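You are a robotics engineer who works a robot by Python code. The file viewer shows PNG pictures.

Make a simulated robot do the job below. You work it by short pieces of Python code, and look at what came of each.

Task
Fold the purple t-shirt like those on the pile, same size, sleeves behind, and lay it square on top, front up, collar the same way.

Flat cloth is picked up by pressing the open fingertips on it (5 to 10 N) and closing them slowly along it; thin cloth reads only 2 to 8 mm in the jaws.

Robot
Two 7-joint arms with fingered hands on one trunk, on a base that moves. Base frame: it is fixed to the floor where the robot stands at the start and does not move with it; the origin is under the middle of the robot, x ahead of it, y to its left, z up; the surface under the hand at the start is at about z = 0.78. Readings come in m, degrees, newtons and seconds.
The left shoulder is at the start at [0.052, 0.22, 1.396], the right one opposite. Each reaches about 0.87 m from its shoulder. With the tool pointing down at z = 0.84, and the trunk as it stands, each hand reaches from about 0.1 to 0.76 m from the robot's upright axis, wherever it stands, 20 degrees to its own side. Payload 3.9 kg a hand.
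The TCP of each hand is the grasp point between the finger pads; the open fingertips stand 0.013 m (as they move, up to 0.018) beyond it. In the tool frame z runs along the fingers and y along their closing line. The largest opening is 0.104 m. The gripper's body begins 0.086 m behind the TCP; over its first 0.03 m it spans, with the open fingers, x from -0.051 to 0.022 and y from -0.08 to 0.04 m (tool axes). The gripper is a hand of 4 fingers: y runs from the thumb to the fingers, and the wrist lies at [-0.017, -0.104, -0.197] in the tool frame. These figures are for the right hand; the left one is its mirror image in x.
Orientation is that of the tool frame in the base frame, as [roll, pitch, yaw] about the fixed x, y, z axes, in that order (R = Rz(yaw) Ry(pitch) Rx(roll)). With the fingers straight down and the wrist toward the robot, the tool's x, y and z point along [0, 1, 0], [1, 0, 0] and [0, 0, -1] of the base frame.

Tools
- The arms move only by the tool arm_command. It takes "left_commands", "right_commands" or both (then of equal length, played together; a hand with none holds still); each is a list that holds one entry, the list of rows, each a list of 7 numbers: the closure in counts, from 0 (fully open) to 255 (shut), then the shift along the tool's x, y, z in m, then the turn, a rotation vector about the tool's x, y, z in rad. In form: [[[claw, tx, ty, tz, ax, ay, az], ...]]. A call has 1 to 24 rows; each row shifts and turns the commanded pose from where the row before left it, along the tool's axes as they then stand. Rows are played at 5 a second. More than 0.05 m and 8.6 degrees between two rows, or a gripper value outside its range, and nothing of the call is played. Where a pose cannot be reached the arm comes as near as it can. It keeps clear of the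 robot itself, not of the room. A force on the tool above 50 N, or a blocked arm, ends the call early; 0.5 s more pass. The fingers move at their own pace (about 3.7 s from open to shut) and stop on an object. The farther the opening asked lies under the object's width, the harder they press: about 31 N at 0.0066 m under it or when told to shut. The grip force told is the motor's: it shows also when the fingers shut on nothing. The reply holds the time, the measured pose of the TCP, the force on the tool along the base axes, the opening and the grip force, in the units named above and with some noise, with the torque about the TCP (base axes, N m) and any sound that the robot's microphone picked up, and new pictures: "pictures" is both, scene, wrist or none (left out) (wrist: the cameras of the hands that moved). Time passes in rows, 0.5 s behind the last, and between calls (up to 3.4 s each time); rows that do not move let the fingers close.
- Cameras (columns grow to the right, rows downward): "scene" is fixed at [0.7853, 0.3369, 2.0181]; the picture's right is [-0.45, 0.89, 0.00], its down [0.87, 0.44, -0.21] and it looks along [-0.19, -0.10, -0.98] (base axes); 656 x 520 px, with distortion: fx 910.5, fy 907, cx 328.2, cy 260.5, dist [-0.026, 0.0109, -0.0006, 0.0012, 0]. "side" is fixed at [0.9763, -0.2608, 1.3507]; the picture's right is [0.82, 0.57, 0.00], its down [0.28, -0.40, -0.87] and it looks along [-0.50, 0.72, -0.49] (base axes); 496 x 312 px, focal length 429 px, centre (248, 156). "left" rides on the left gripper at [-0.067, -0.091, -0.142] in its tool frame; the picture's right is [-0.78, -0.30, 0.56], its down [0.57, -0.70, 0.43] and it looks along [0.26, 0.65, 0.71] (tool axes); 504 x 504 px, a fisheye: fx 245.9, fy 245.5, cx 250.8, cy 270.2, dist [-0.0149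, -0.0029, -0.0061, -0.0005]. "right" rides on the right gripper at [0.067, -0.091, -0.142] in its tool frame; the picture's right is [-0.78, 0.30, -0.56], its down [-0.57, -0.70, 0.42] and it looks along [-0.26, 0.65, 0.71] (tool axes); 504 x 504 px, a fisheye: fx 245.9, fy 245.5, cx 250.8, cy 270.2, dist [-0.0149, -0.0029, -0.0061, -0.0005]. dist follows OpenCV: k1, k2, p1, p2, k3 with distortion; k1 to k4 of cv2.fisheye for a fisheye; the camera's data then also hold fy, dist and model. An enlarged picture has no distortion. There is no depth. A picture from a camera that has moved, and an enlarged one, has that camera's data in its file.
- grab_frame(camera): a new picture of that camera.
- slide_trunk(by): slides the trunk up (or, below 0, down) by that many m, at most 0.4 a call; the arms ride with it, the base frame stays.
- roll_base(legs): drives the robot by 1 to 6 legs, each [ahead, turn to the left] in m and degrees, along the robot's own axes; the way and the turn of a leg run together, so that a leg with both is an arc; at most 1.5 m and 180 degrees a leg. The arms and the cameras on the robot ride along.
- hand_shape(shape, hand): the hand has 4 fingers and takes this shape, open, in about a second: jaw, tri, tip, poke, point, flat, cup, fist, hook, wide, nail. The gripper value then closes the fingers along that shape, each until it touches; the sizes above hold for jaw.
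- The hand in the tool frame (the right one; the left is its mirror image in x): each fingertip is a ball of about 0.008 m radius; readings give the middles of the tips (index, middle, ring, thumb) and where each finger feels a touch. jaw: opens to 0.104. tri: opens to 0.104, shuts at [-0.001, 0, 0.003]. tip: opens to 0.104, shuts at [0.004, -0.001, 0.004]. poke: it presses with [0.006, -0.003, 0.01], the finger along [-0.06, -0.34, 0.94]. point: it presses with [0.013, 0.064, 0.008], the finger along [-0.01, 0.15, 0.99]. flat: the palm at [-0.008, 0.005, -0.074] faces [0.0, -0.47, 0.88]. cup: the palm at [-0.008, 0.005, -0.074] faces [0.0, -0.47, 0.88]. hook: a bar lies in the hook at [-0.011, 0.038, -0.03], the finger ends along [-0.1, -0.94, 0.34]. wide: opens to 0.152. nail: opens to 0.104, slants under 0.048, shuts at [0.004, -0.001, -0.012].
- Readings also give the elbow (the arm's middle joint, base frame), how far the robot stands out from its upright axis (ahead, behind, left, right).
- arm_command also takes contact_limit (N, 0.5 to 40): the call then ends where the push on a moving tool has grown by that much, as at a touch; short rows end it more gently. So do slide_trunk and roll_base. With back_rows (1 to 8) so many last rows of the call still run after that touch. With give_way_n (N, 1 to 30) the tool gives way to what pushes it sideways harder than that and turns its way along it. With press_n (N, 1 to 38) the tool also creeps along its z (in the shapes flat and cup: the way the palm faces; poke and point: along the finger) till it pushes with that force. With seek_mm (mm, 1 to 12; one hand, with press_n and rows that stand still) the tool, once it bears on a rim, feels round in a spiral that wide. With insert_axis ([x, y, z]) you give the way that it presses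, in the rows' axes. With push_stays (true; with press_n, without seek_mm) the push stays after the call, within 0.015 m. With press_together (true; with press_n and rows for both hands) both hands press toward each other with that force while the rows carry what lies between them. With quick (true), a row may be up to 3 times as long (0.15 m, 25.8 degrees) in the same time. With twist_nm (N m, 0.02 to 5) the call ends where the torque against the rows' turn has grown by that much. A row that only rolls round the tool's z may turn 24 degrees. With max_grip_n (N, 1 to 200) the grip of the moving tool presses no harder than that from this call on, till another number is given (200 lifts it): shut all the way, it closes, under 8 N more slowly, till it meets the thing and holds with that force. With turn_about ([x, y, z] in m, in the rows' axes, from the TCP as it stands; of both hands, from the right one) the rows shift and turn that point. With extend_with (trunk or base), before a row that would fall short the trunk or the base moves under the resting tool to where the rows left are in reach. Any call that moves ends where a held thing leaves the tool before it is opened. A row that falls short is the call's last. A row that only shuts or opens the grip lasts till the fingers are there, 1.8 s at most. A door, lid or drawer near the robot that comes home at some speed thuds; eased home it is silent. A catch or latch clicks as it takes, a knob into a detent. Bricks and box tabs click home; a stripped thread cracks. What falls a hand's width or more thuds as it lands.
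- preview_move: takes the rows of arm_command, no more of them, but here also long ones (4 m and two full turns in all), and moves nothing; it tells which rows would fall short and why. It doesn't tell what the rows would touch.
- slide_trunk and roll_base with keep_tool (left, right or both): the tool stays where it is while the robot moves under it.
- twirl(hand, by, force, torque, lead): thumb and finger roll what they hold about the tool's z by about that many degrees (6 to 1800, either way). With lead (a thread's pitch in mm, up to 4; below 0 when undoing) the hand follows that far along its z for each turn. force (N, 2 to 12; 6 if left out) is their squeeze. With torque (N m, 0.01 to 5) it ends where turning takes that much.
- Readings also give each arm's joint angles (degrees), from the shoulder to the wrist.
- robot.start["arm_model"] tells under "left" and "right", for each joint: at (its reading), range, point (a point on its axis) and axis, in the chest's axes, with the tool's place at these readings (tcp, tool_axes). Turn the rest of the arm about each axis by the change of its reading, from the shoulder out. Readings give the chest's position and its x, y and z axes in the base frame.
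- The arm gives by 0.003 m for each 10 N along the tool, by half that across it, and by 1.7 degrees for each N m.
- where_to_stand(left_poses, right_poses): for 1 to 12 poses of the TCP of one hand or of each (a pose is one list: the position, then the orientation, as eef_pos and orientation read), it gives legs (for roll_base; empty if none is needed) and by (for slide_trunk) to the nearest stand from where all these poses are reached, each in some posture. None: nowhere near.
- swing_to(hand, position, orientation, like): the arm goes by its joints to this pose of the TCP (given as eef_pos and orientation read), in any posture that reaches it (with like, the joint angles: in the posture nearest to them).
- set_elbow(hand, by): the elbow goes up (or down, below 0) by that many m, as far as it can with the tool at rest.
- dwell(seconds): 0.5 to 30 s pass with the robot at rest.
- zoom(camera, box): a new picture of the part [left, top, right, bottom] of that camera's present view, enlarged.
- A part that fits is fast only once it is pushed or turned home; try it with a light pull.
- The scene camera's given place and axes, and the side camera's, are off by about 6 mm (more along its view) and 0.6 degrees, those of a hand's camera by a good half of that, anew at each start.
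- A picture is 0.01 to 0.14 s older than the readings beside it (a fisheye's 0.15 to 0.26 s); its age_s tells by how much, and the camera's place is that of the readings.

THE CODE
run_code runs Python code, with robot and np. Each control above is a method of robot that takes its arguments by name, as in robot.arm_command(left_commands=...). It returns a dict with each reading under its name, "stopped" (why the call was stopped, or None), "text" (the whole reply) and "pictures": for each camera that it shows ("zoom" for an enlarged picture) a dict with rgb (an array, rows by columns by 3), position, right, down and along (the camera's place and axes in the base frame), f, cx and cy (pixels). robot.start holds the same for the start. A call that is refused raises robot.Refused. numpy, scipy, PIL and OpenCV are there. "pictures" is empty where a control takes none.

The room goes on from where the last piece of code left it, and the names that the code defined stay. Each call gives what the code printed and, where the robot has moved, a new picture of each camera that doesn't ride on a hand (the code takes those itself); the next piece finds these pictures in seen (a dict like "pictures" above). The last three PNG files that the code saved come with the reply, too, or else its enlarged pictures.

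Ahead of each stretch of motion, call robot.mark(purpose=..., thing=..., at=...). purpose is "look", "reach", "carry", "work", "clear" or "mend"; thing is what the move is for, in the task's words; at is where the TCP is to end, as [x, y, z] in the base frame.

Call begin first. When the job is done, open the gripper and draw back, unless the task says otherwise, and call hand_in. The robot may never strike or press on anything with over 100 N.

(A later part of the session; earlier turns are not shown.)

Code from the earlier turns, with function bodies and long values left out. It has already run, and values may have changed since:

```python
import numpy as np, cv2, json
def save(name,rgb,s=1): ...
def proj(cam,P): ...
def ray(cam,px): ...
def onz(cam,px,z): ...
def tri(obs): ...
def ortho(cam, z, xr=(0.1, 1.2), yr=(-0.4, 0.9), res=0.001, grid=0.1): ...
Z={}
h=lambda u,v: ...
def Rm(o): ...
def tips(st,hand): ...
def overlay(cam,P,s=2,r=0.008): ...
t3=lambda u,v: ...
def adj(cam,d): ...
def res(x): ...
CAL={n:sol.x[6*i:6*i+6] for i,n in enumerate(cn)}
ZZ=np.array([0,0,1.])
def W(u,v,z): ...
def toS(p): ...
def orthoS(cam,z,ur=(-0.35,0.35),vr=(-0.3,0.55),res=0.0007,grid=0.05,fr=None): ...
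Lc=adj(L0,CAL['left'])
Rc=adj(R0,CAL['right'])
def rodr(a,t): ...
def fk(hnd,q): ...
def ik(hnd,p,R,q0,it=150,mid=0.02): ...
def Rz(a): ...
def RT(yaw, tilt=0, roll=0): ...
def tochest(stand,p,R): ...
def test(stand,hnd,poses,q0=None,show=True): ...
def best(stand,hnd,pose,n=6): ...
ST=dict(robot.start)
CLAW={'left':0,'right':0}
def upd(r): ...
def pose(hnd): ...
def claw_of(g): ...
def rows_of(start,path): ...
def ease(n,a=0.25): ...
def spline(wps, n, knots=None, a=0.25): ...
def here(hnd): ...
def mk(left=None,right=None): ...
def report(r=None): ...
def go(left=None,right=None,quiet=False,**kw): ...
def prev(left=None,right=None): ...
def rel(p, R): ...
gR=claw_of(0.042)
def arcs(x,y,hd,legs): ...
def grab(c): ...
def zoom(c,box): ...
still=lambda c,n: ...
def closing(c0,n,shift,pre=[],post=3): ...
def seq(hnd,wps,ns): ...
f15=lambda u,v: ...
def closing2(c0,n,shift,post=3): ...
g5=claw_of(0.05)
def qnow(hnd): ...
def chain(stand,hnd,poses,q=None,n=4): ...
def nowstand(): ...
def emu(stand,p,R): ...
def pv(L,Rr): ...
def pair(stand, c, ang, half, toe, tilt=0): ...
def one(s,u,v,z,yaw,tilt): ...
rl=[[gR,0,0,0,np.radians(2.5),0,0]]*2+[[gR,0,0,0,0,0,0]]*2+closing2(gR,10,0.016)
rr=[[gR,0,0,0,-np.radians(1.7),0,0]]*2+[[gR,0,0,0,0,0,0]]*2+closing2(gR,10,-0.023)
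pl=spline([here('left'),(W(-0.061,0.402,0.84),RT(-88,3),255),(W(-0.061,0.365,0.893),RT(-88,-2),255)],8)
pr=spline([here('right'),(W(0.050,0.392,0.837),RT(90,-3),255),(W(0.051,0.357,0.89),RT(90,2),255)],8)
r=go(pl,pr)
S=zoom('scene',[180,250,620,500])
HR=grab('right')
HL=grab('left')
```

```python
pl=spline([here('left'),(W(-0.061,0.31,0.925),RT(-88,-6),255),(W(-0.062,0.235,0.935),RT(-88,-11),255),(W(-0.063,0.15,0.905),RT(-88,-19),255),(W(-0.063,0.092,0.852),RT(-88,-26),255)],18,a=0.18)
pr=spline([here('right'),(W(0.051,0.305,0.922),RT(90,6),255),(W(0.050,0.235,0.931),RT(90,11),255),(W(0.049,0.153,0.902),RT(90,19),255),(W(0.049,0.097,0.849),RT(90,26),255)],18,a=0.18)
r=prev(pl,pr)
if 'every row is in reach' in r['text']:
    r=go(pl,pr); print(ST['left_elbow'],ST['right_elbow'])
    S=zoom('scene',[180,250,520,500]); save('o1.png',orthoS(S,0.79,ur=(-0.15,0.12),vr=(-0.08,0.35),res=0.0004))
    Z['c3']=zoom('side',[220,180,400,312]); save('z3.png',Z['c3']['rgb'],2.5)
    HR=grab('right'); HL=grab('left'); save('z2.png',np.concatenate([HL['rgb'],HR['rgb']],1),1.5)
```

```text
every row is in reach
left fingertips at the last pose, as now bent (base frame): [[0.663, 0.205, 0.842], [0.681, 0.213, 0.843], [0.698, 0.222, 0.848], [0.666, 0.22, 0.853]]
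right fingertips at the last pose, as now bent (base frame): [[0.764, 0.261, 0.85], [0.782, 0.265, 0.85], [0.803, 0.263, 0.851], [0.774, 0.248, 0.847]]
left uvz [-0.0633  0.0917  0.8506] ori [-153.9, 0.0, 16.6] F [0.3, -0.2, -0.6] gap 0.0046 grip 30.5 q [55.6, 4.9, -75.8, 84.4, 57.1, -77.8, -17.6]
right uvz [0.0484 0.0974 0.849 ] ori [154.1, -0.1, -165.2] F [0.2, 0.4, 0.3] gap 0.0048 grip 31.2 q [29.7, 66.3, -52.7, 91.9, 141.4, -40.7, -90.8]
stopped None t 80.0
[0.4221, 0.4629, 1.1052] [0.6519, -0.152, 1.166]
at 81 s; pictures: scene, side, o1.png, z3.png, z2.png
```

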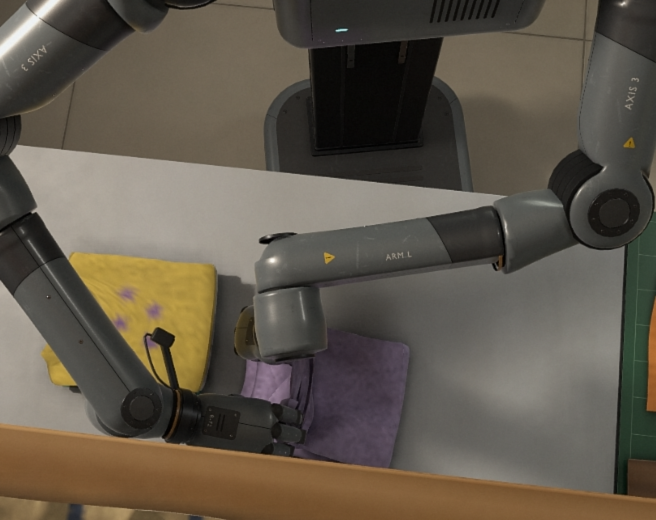

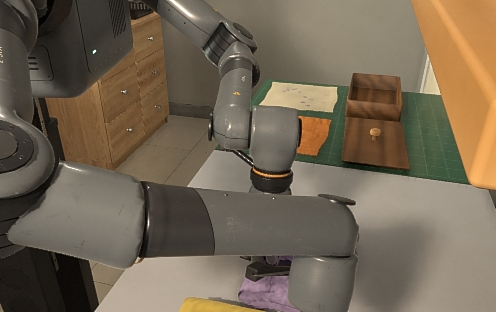

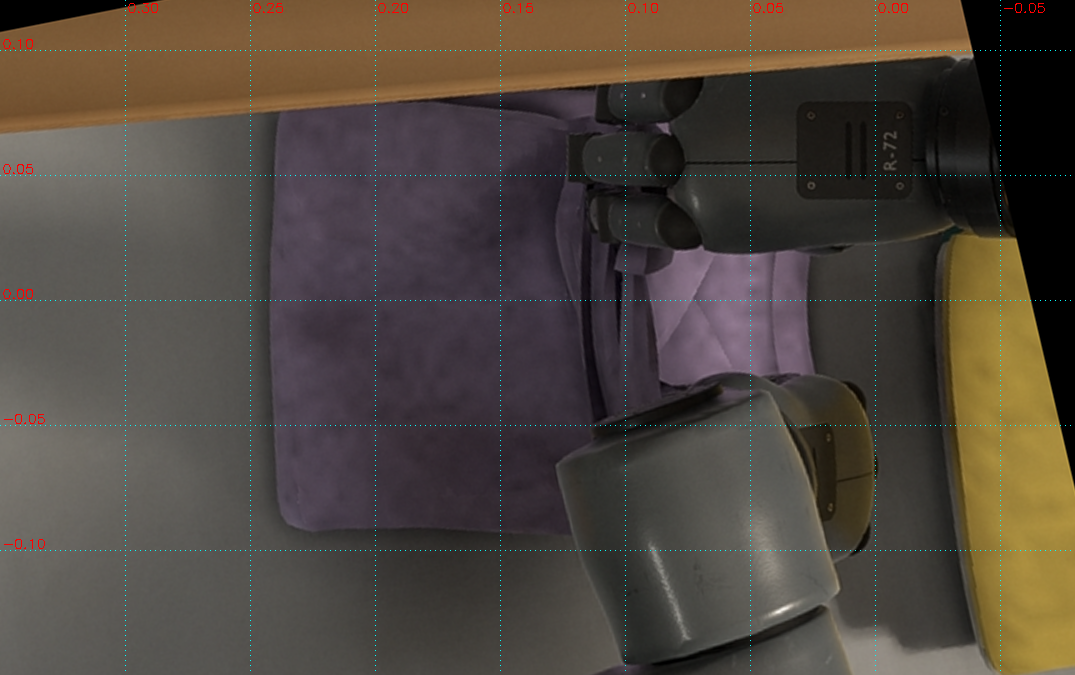

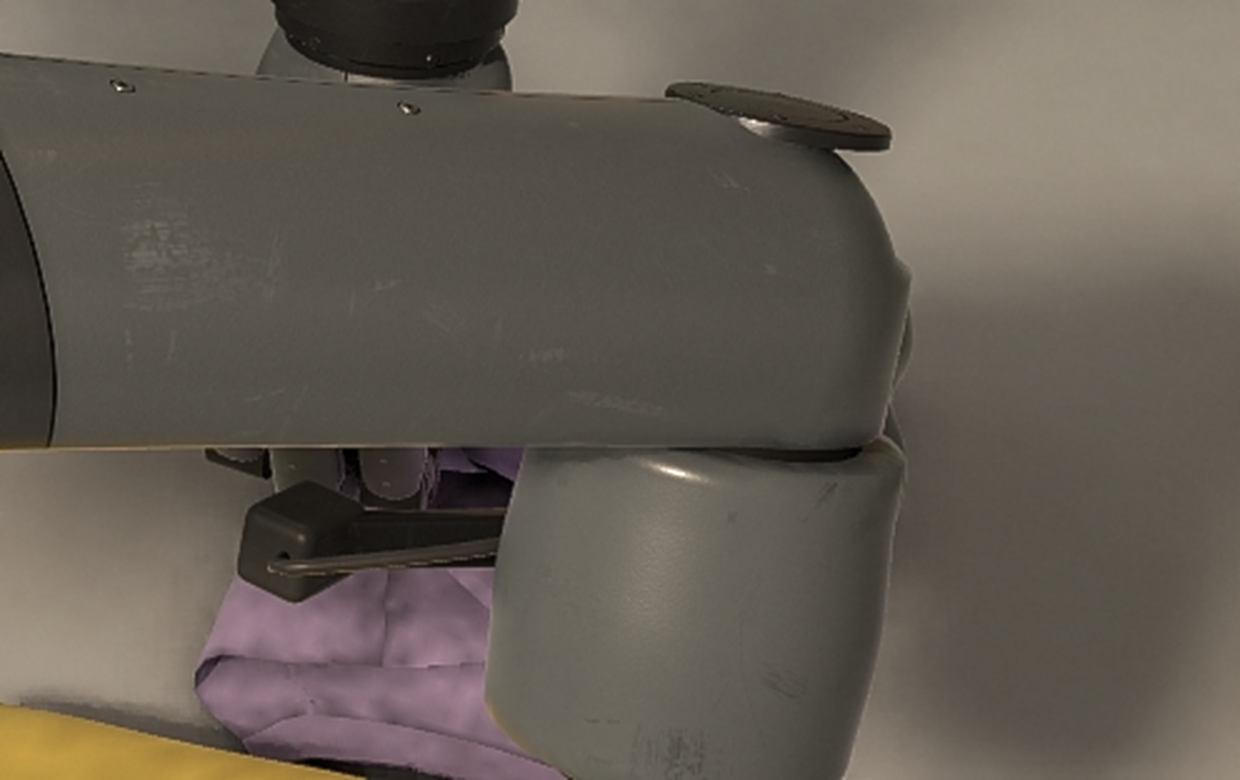

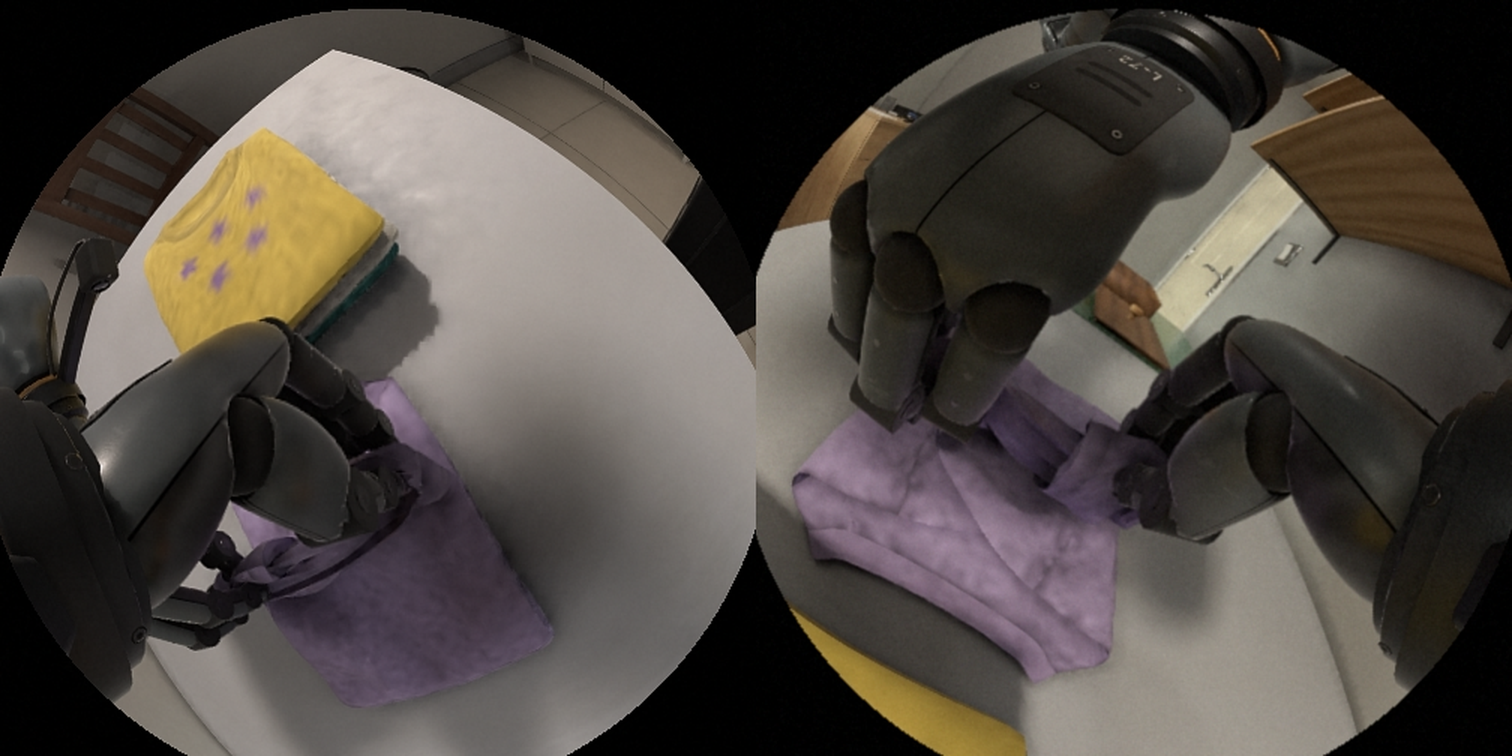

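```python
pl=spline([here('left'),(W(-0.061,0.073,0.830),RT(-88,-26),255)],5); pr=spline([here('right'),(W(0.053,0.078,0.828),RT(90,26),255)],5)
a=pr[-1]; b=pl[-1]
pr+=spline([a,(W(0.053,0.080,0.834),RT(90,-4),g5)],11,a=0.1); pl+=spline([b,(W(-0.061,0.076,0.837),RT(-85,8),g5)],11,a=0.1)
r=prev(pl,pr)
if 'every row is in reach' in r['text']:
    r=go(pl,pr); print(ST['left_elbow'],ST['right_elbow'])
    S=zoom('scene',[180,250,520,500]); save('o1.png',orthoS(S,0.80,ur=(-0.15,0.12),vr=(-0.08,0.35),res=0.0004))
    Z['c1']=zoom('left',[120,200,380,460]); save('z1.png',Z['c1']['rgb'],2)
    Z['c2']=zoom('right',[60,200,320,460]); save('z2.png',Z['c2']['rgb'],2)
```

```text
every row is in reach
left fingertips at the last pose, as now bent (base frame): [[0.671, 0.188, 0.835], [0.688, 0.197, 0.836], [0.704, 0.208, 0.837], [0.672, 0.207, 0.837]]
right fingertips at the last pose, as now bent (base frame): [[0.773, 0.245, 0.829], [0.792, 0.249, 0.829], [0.811, 0.248, 0.833], [0.783, 0.233, 0.834]]
left uvz [-0.061   0.0766  0.8369] ori [172.2, 0.2, 20.1] F [-0.2, 0.0, -0.4] gap 0.0479 grip 0.0 q [39.2, 16.8, -65.7, 93.6, 66.0, -52.7, -34.9]
right uvz [0.0536 0.0796 0.8332] ori [-176.1, 0.1, -165.2] F [-0.2, 0.0, -0.2] gap 0.0487 grip 0.2 q [56.8, 69.5, -85.5, 103.6, 100.8, -32.0, -41.9]
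stopped None t 84.9
[0.3432, 0.5079, 1.055] [0.6941, -0.1111, 1.2341]
at 85 s; pictures: scene, side, o1.png, z1.png, z2.png
```

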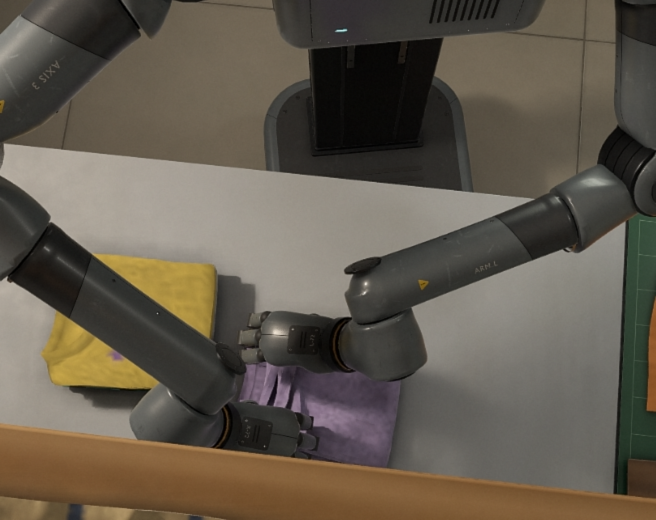

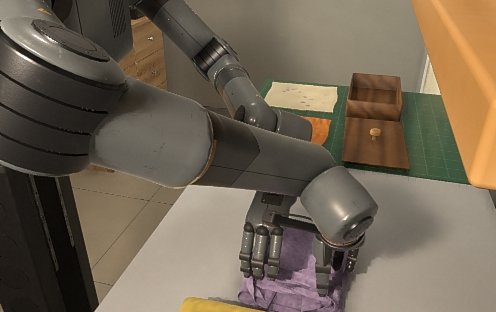

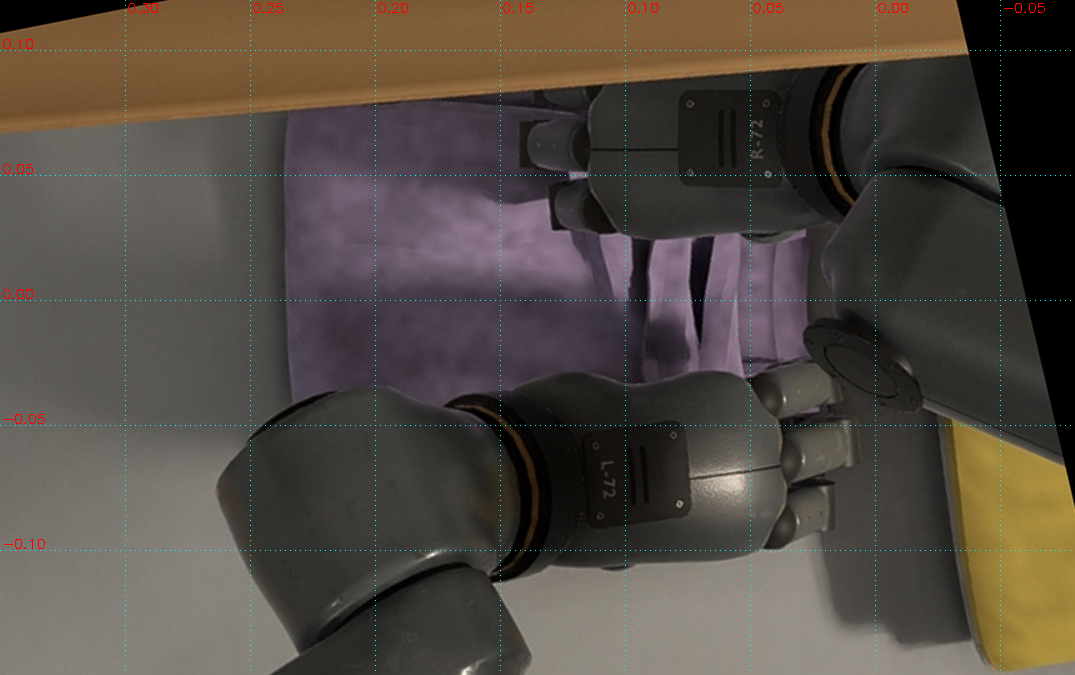

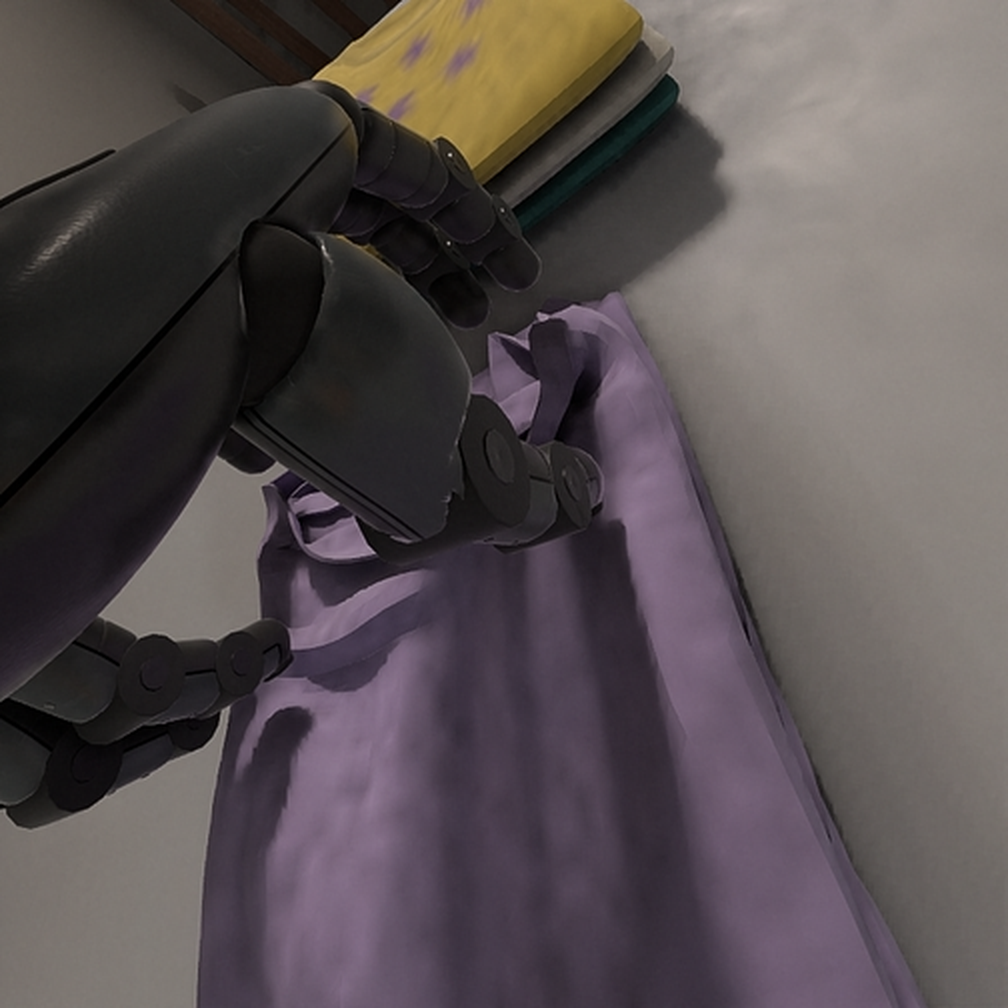

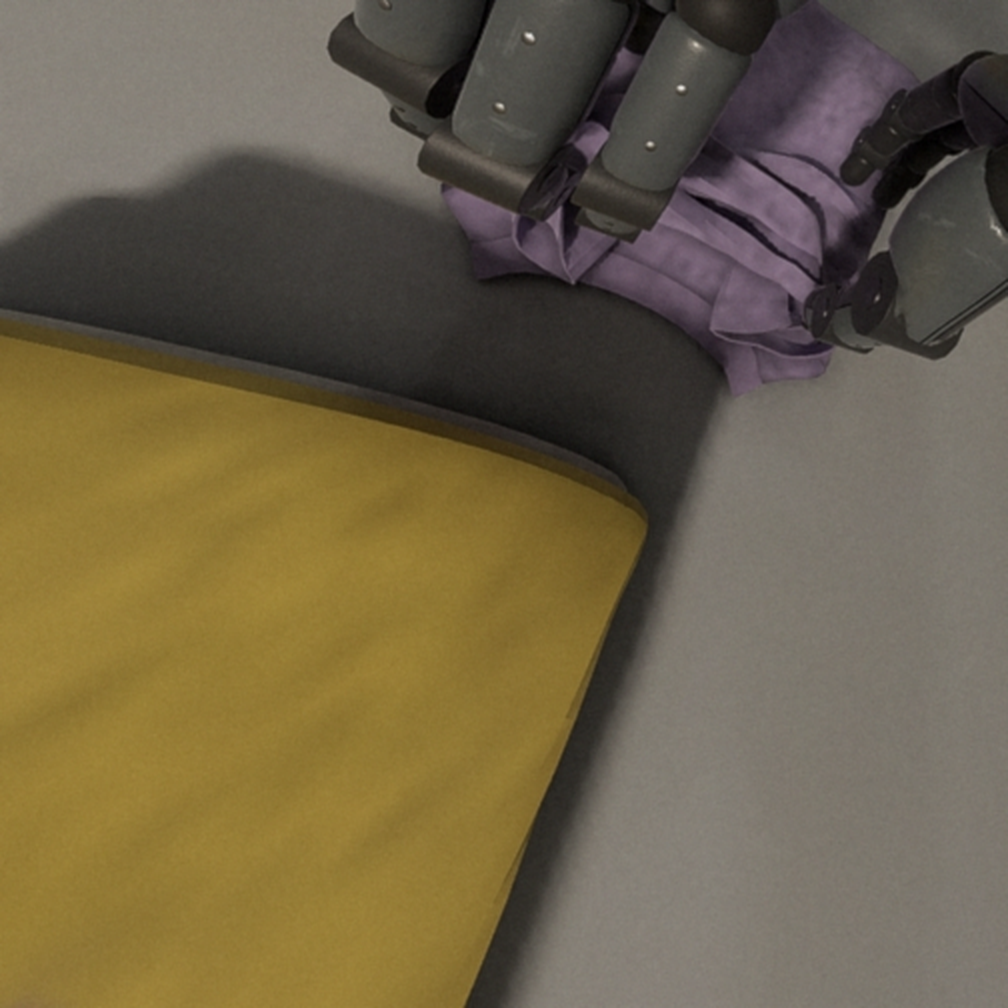

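```python
Z['c2']=zoom('right',[170,225,290,345]); save('z2.png',Z['c2']['rgb'],2)
Z['c3']=zoom('side',[235,235,360,312]); save('z3.png',Z['c3']['rgb'],2.5)
Z['c4']=zoom('scene',[235,350,335,430]); save('z4.png',Z['c4']['rgb'],1.5)
print(toS(tips(ST,'left')),toS(tips(ST,'right')))
```

```text
[[-0.0675  0.0434  0.8377]
 [-0.0469  0.045   0.837 ]
 [-0.0257  0.0469  0.8427]
 [-0.0641  0.1082  0.8286]] [[0.0429 0.1118 0.8264]
 [0.0652 0.1125 0.8266]
 [0.0852 0.1125 0.8295]
 [0.0534 0.0455 0.8327]]
at 85 s; pictures: z2.png, z3.png, z4.png
```

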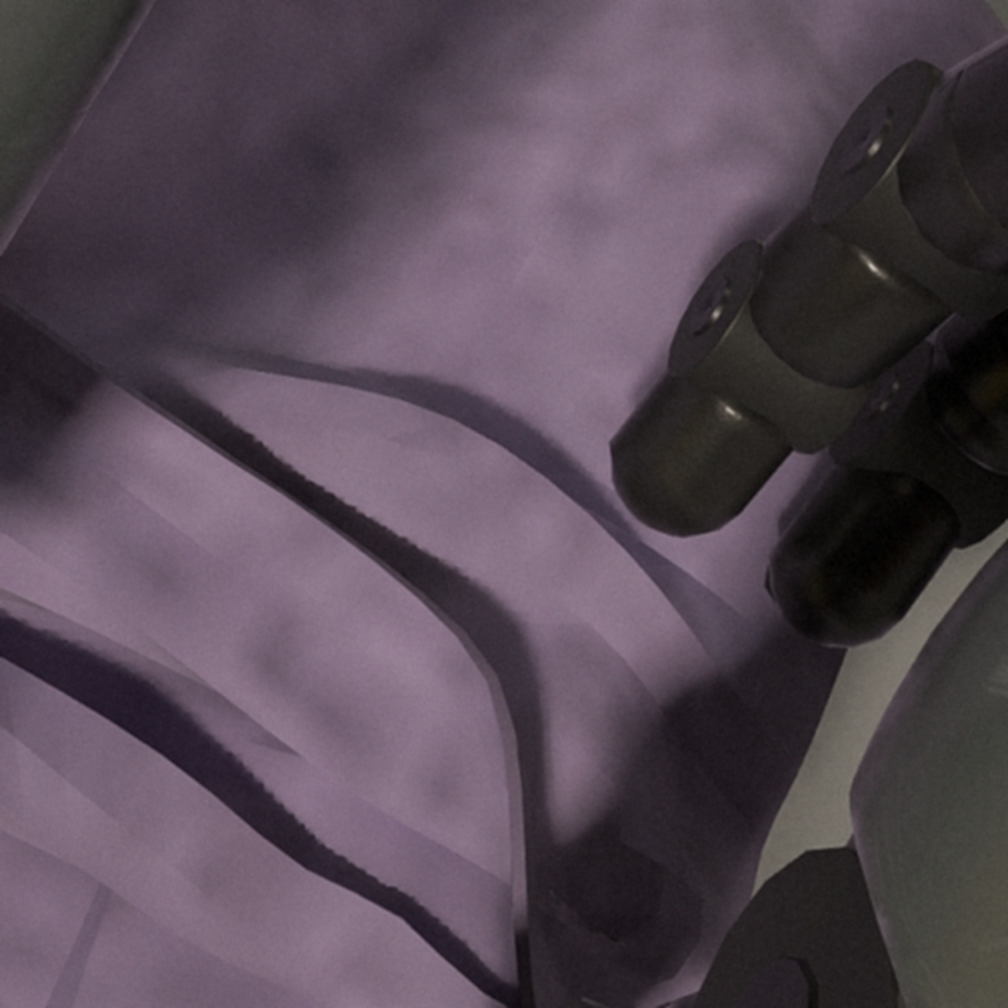

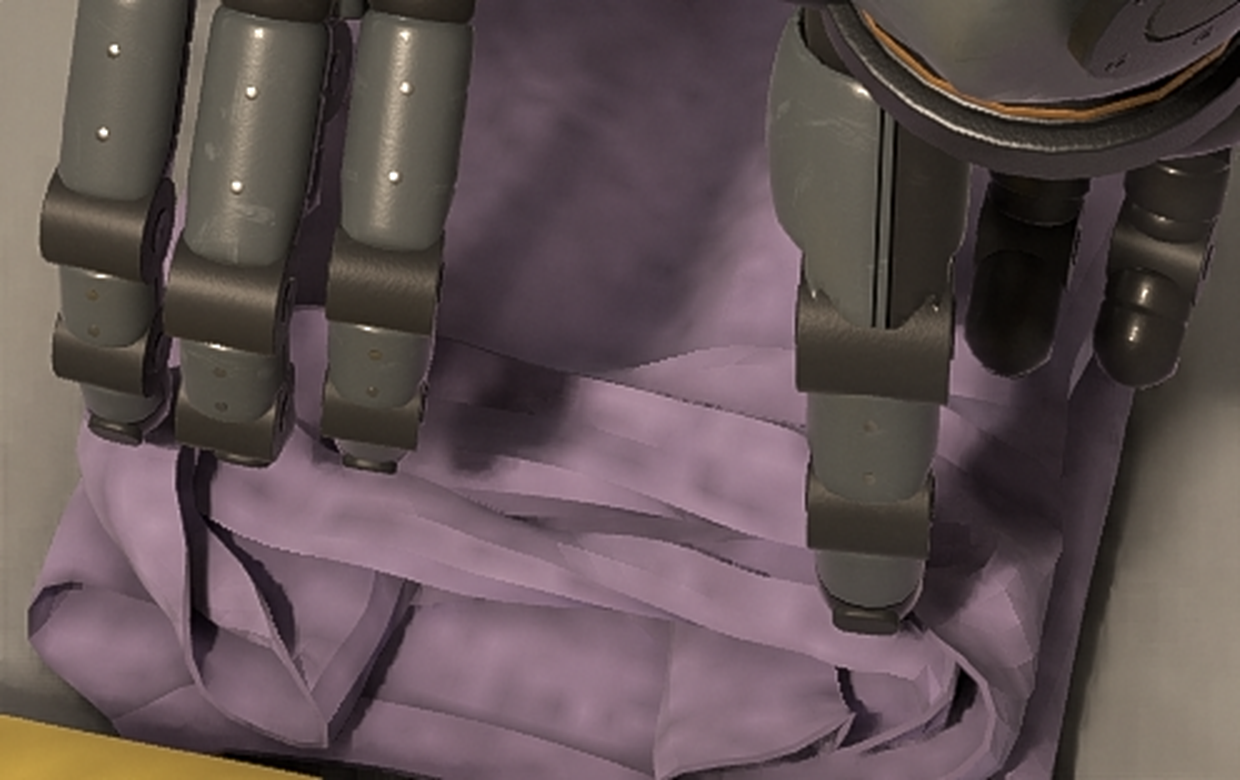

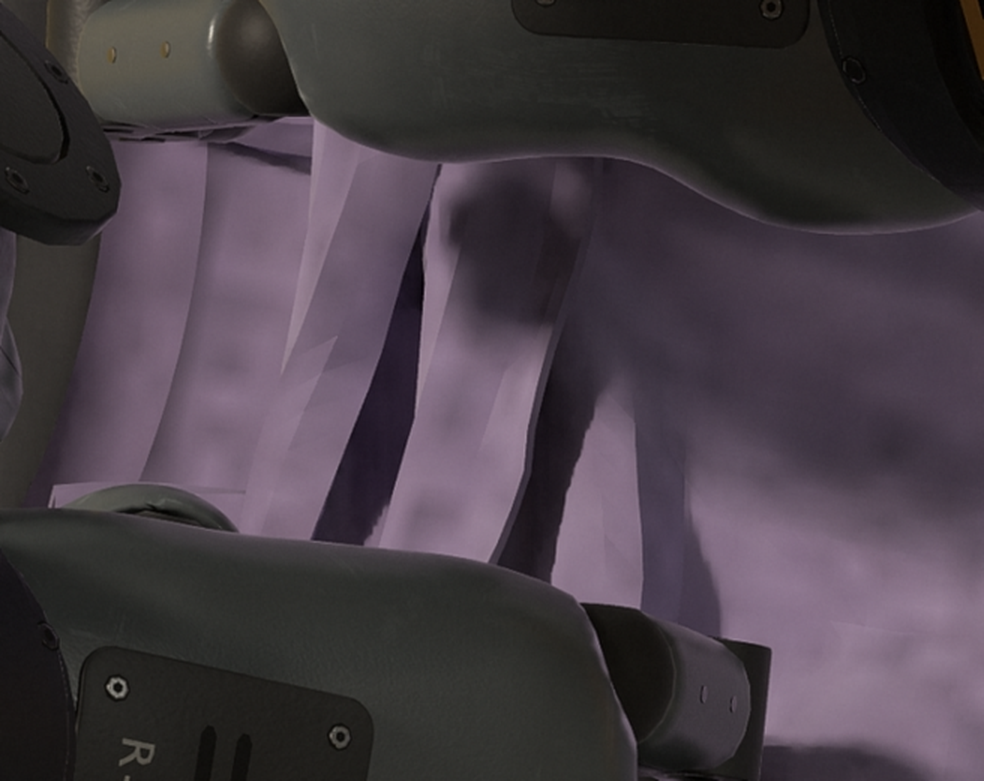

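```python
c2,c3,c4=Z['c2'],Z['c3'],Z['c4']; f25=lambda u,v:((u+.5)/2.5-.5,(v+.5)/2.5-.5)
def curve_z(camA,pxA,camB,polyB,zs=np.arange(0.785,0.835,0.0005)):
    poly=np.array(polyB); seg=np.concatenate([np.linspace(poly[i],poly[i+1],60) for i in range(len(poly)-1)])
    P=np.array([onz(camA,pxA,z)[0] for z in zs]); d=np.array([np.linalg.norm(seg-q,axis=1).min() for q in proj(camB,P)])
    return toS(P[d.argmin()]),round(d.min(),1)
front3=[f25(*p) for p in [(440,338),(570,373),(700,400),(805,430)]]
ridge3=[f25(*p) for p in [(620,368),(700,347),(790,350)]]
for p in [(575,270),(545,390),(527,480)]: print('front hem',curve_z(c4,f15(*p),c3,front3))
for p in [(638,450),(643,580)]: print('ridge',curve_z(c4,f15(*p),c3,ridge3))
front2=[h(*p) for p in [(0,295),(130,392),(300,505),(440,610),(495,690)]]
for p in [(545,390),(527,480)]: print('front hem, right cam',curve_z(c4,f15(*p),c2,front2))
def tipto(hnd,idx,u,v,zb,R):
    t=np.array(ST[hnd+'_fingertips'][idx]); return W(u,v,zb+0.008)-R@t
Rr_=RT(108,-14); Ll_=RT(-95,20)
wr=[here('right'),(tipto('right',1,0.042,0.116,0.8075,RT(102,-10)),RT(102,-10),g5),(tipto('right',1,0.040,0.07,0.8035,Rr_),Rr_,g5),(tipto('right',1,0.040,0.035,0.8005,Rr_),Rr_,g5)]
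wl=[here('left'),(tipto('left',3,-0.055,0.108,0.808,RT(-92,16)),RT(-92,16),g5),(tipto('left',3,-0.052,0.07,0.805,Ll_),Ll_,g5),(tipto('left',3,-0.052,0.045,0.803,RT(-95,24)),RT(-95,24),g5)]
for hnd,w in(('right',wr),('left',wl)): print(hnd,toS(w[-1][0]+np.array(ST[hnd+'_fingertips'])@w[-1][1].T))
pr=spline(wr,15,knots=[0,1,2.2,3.2],a=0.15); pl=spline(wl,15,knots=[0,1,2.2,3.2],a=0.15)
r=prev(pl,pr)
```

```text
front hem (array([-0.0159,  0.0932,  0.8105]), np.float64(0.4))
front hem (array([0.0009, 0.0926, 0.8115]), np.float64(0.4))
front hem (array([0.0133, 0.0927, 0.8125]), np.float64(0.2))
ridge (array([0.0061, 0.1063, 0.8065]), np.float64(0.4))
ridge (array([0.0233, 0.1107, 0.8105]), np.float64(0.3))
front hem, right cam (array([0.0007, 0.0924, 0.809 ]), np.float64(0.5))
front hem, right cam (array([0.0131, 0.0924, 0.809 ]), np.float64(0.5))
right [[ 0.019   0.0274  0.8085]
 [ 0.04    0.035   0.8085]
 [ 0.0589  0.0417  0.8114]
 [ 0.0488 -0.0303  0.8263]]
left [[-0.0665 -0.0132  0.8376]
 [-0.046  -0.0154  0.8371]
 [-0.0247 -0.0157  0.8427]
 [-0.052   0.045   0.811 ]]
every row is in reach
left fingertips at the last pose, as now bent (base frame): [[0.691, 0.114, 0.838], [0.712, 0.118, 0.838], [0.732, 0.122, 0.842], [0.691, 0.176, 0.812]]
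right fingertips at the last pose, as now bent (base frame): [[0.764, 0.177, 0.81], [0.782, 0.188, 0.81], [0.799, 0.2, 0.812], [0.808, 0.128, 0.827]]
at 85 s; pictures: scene, side
```

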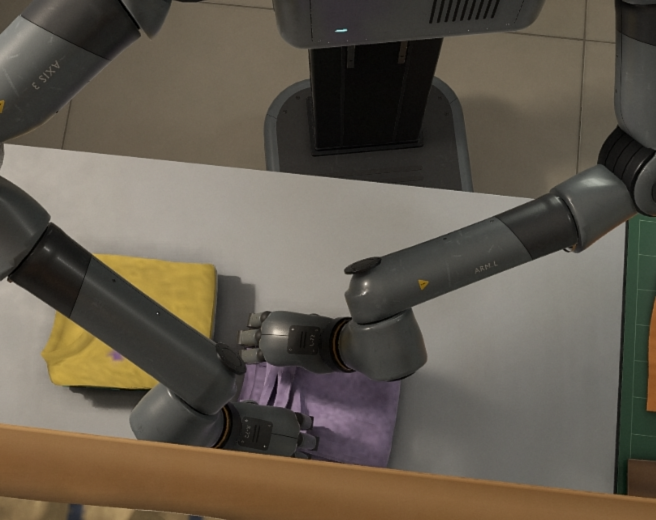

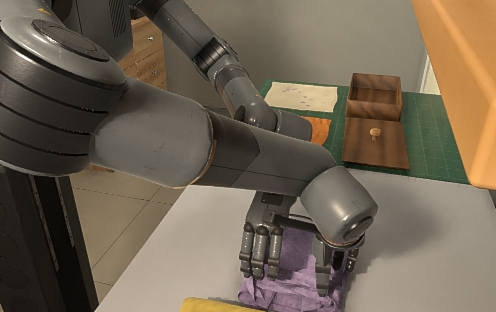

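```python
wr[1]=(wr[1][0]-0.0015*ZZ,)+wr[1][1:]; wl[1]=(wl[1][0]-0.001*ZZ,)+wl[1][1:]
pr=spline(wr[:3],10,knots=[0,1,2.2],a=0.15); pl=spline(wl[:3],10,knots=[0,1,2.2],a=0.15)
r=go(pl,pr)
S=zoom('scene',[180,250,520,500]); save('o1.png',orthoS(S,0.80,ur=(-0.15,0.12),vr=(-0.08,0.35),res=0.0004))
Z['c3']=zoom('side',[235,235,360,312]); save('z3.png',Z['c3']['rgb'],2.5)
Z['c1']=zoom('left',[120,200,380,460]); save('z1.png',Z['c1']['rgb'],2)
```

```text
left uvz [-0.0547  0.0404  0.8278] ori [160.1, -0.2, 9.7] F [-0.1, 0.3, 0.0] gap 0.0487 grip 0.0 q [40.3, 9.5, -61.0, 78.7, 87.9, -53.3, -63.4]
right uvz [0.0383 0.0369 0.8239] ori [-166.0, -0.3, -147.3] F [-0.8, 0.3, -0.4] gap 0.0496 grip 0.0 q [58.3, 69.5, -87.2, 103.6, 98.8, -44.4, -55.4]
stopped None t 87.4
at 87 s; pictures: scene, side, o1.png, z3.png, z1.png
```

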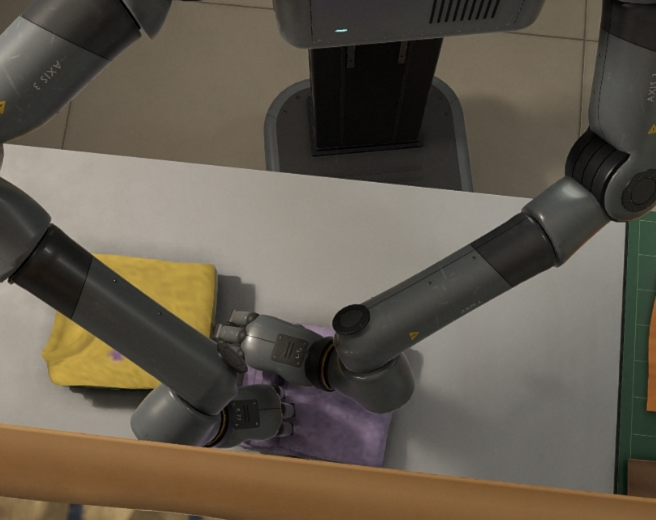

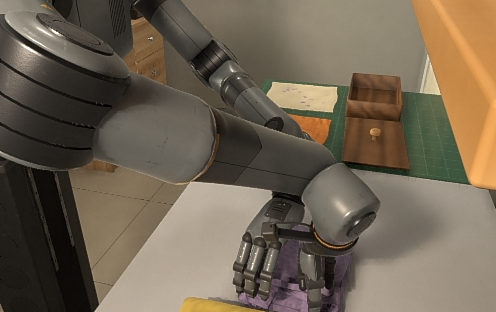

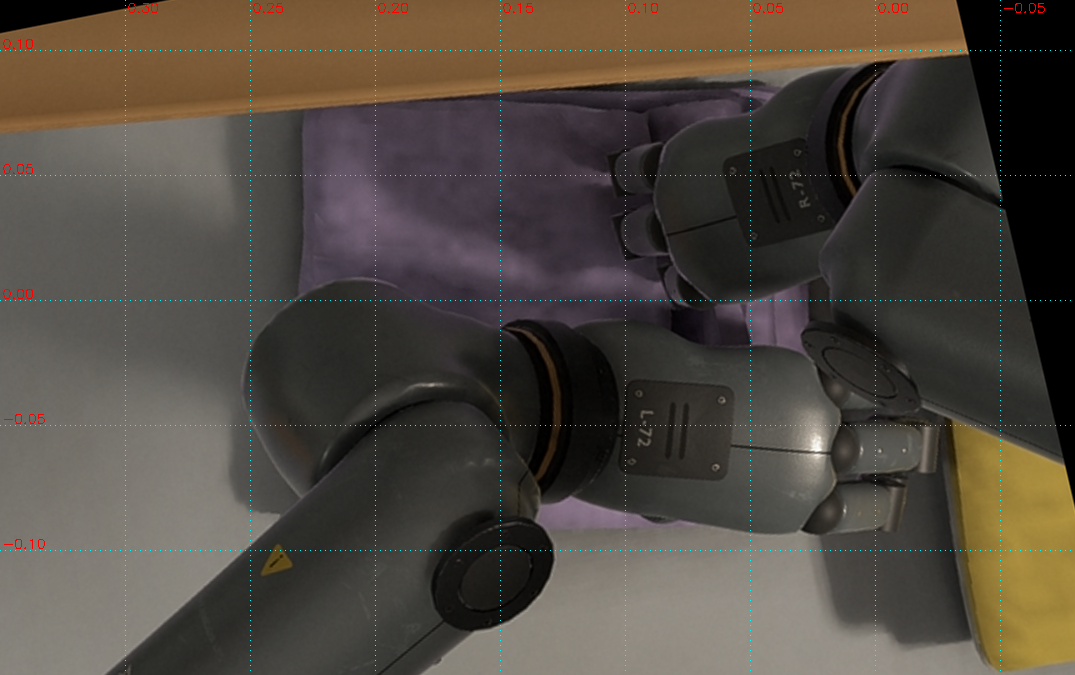

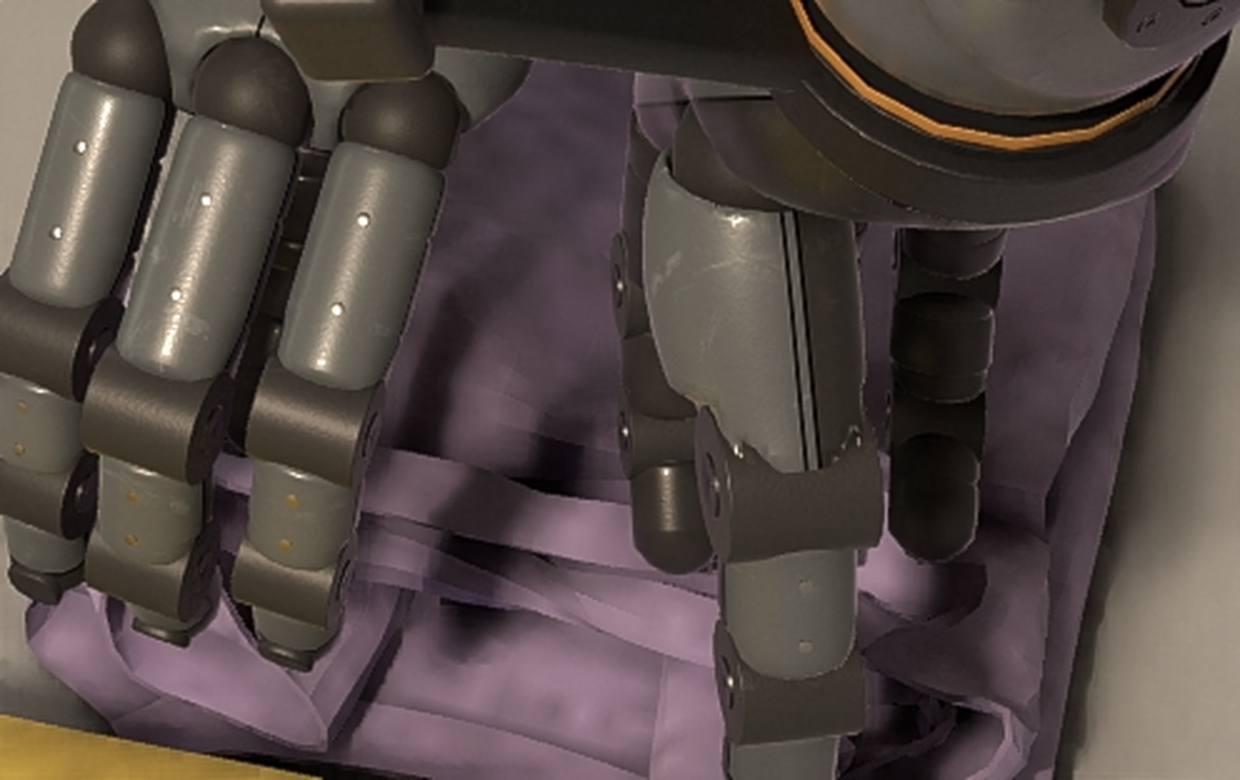

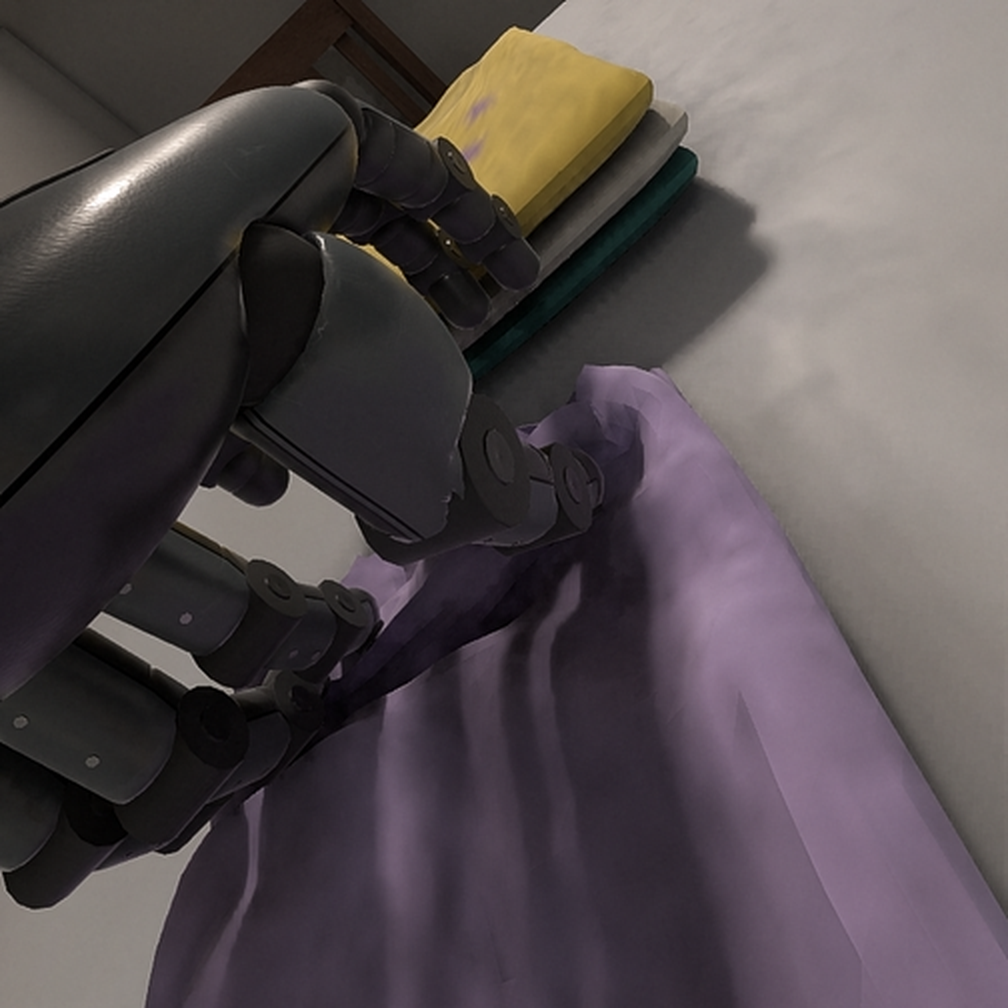

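```python
Sc=adj(grab('scene'),CAL['scene']); Sd=adj(grab('side'),CAL['side'])
d1,d2=ray(Sc,[h(0,848),h(1311,1003)]); nrm=np.cross(d1,d2)
for px in [(412,0),(445,100),(472,180),(440,0),(470,70),(495,135)]:
    d=ray(Sd,px)[0]; t=(Sc['position']-Sd['position'])@nrm/(d@nrm); print(px,toS(Sd['position']+t*d))
for px in [h(932,297),h(626,28),h(800,170)]:
    d=ray(Rc,px)[0]; t=(Sc['position']-Rc['position'])@nrm/(d@nrm); print('R',px,toS(Rc['position']+t*d))
for px in [h(440,17),h(200,150),h(60,330)]:
    d=ray(Lc,px)[0]; t=(Sc['position']-Lc['position'])@nrm/(d@nrm); print('L',px,toS(Lc['position']+t*d))
print(toS(Sd['position']))
save('z1.png',zoom('side',[360,0,496,200])['rgb'],2)
```

```text
(412, 0) [ 0.1115 -0.1963  1.3105]
(445, 100) [ 0.1235 -0.3469  1.3128]
(472, 180) [ 0.1264 -0.3833  1.3136]
(440, 0) [ 0.12   -0.3039  1.3278]
(470, 70) [ 0.1247 -0.3633  1.3251]
(495, 135) [ 0.1266 -0.3874  1.3234]
R (465.75, 148.25) [ 0.1254 -0.3708  1.3091]
R (312.75, 13.75) [ 0.0988 -0.0344  1.2479]
R (399.75, 84.75) [ 0.1109 -0.1864  1.2589]
L (219.75, 8.25) [ 0.103  -0.0865  1.2515]
L (99.75, 74.75) [0.0781 0.2248 1.2877]
L (29.75, 164.75) [0.0608 0.4432 1.2874]
[ 0.1131 -0.4489  1.35  ]
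at 87 s; pictures: z1.png
```

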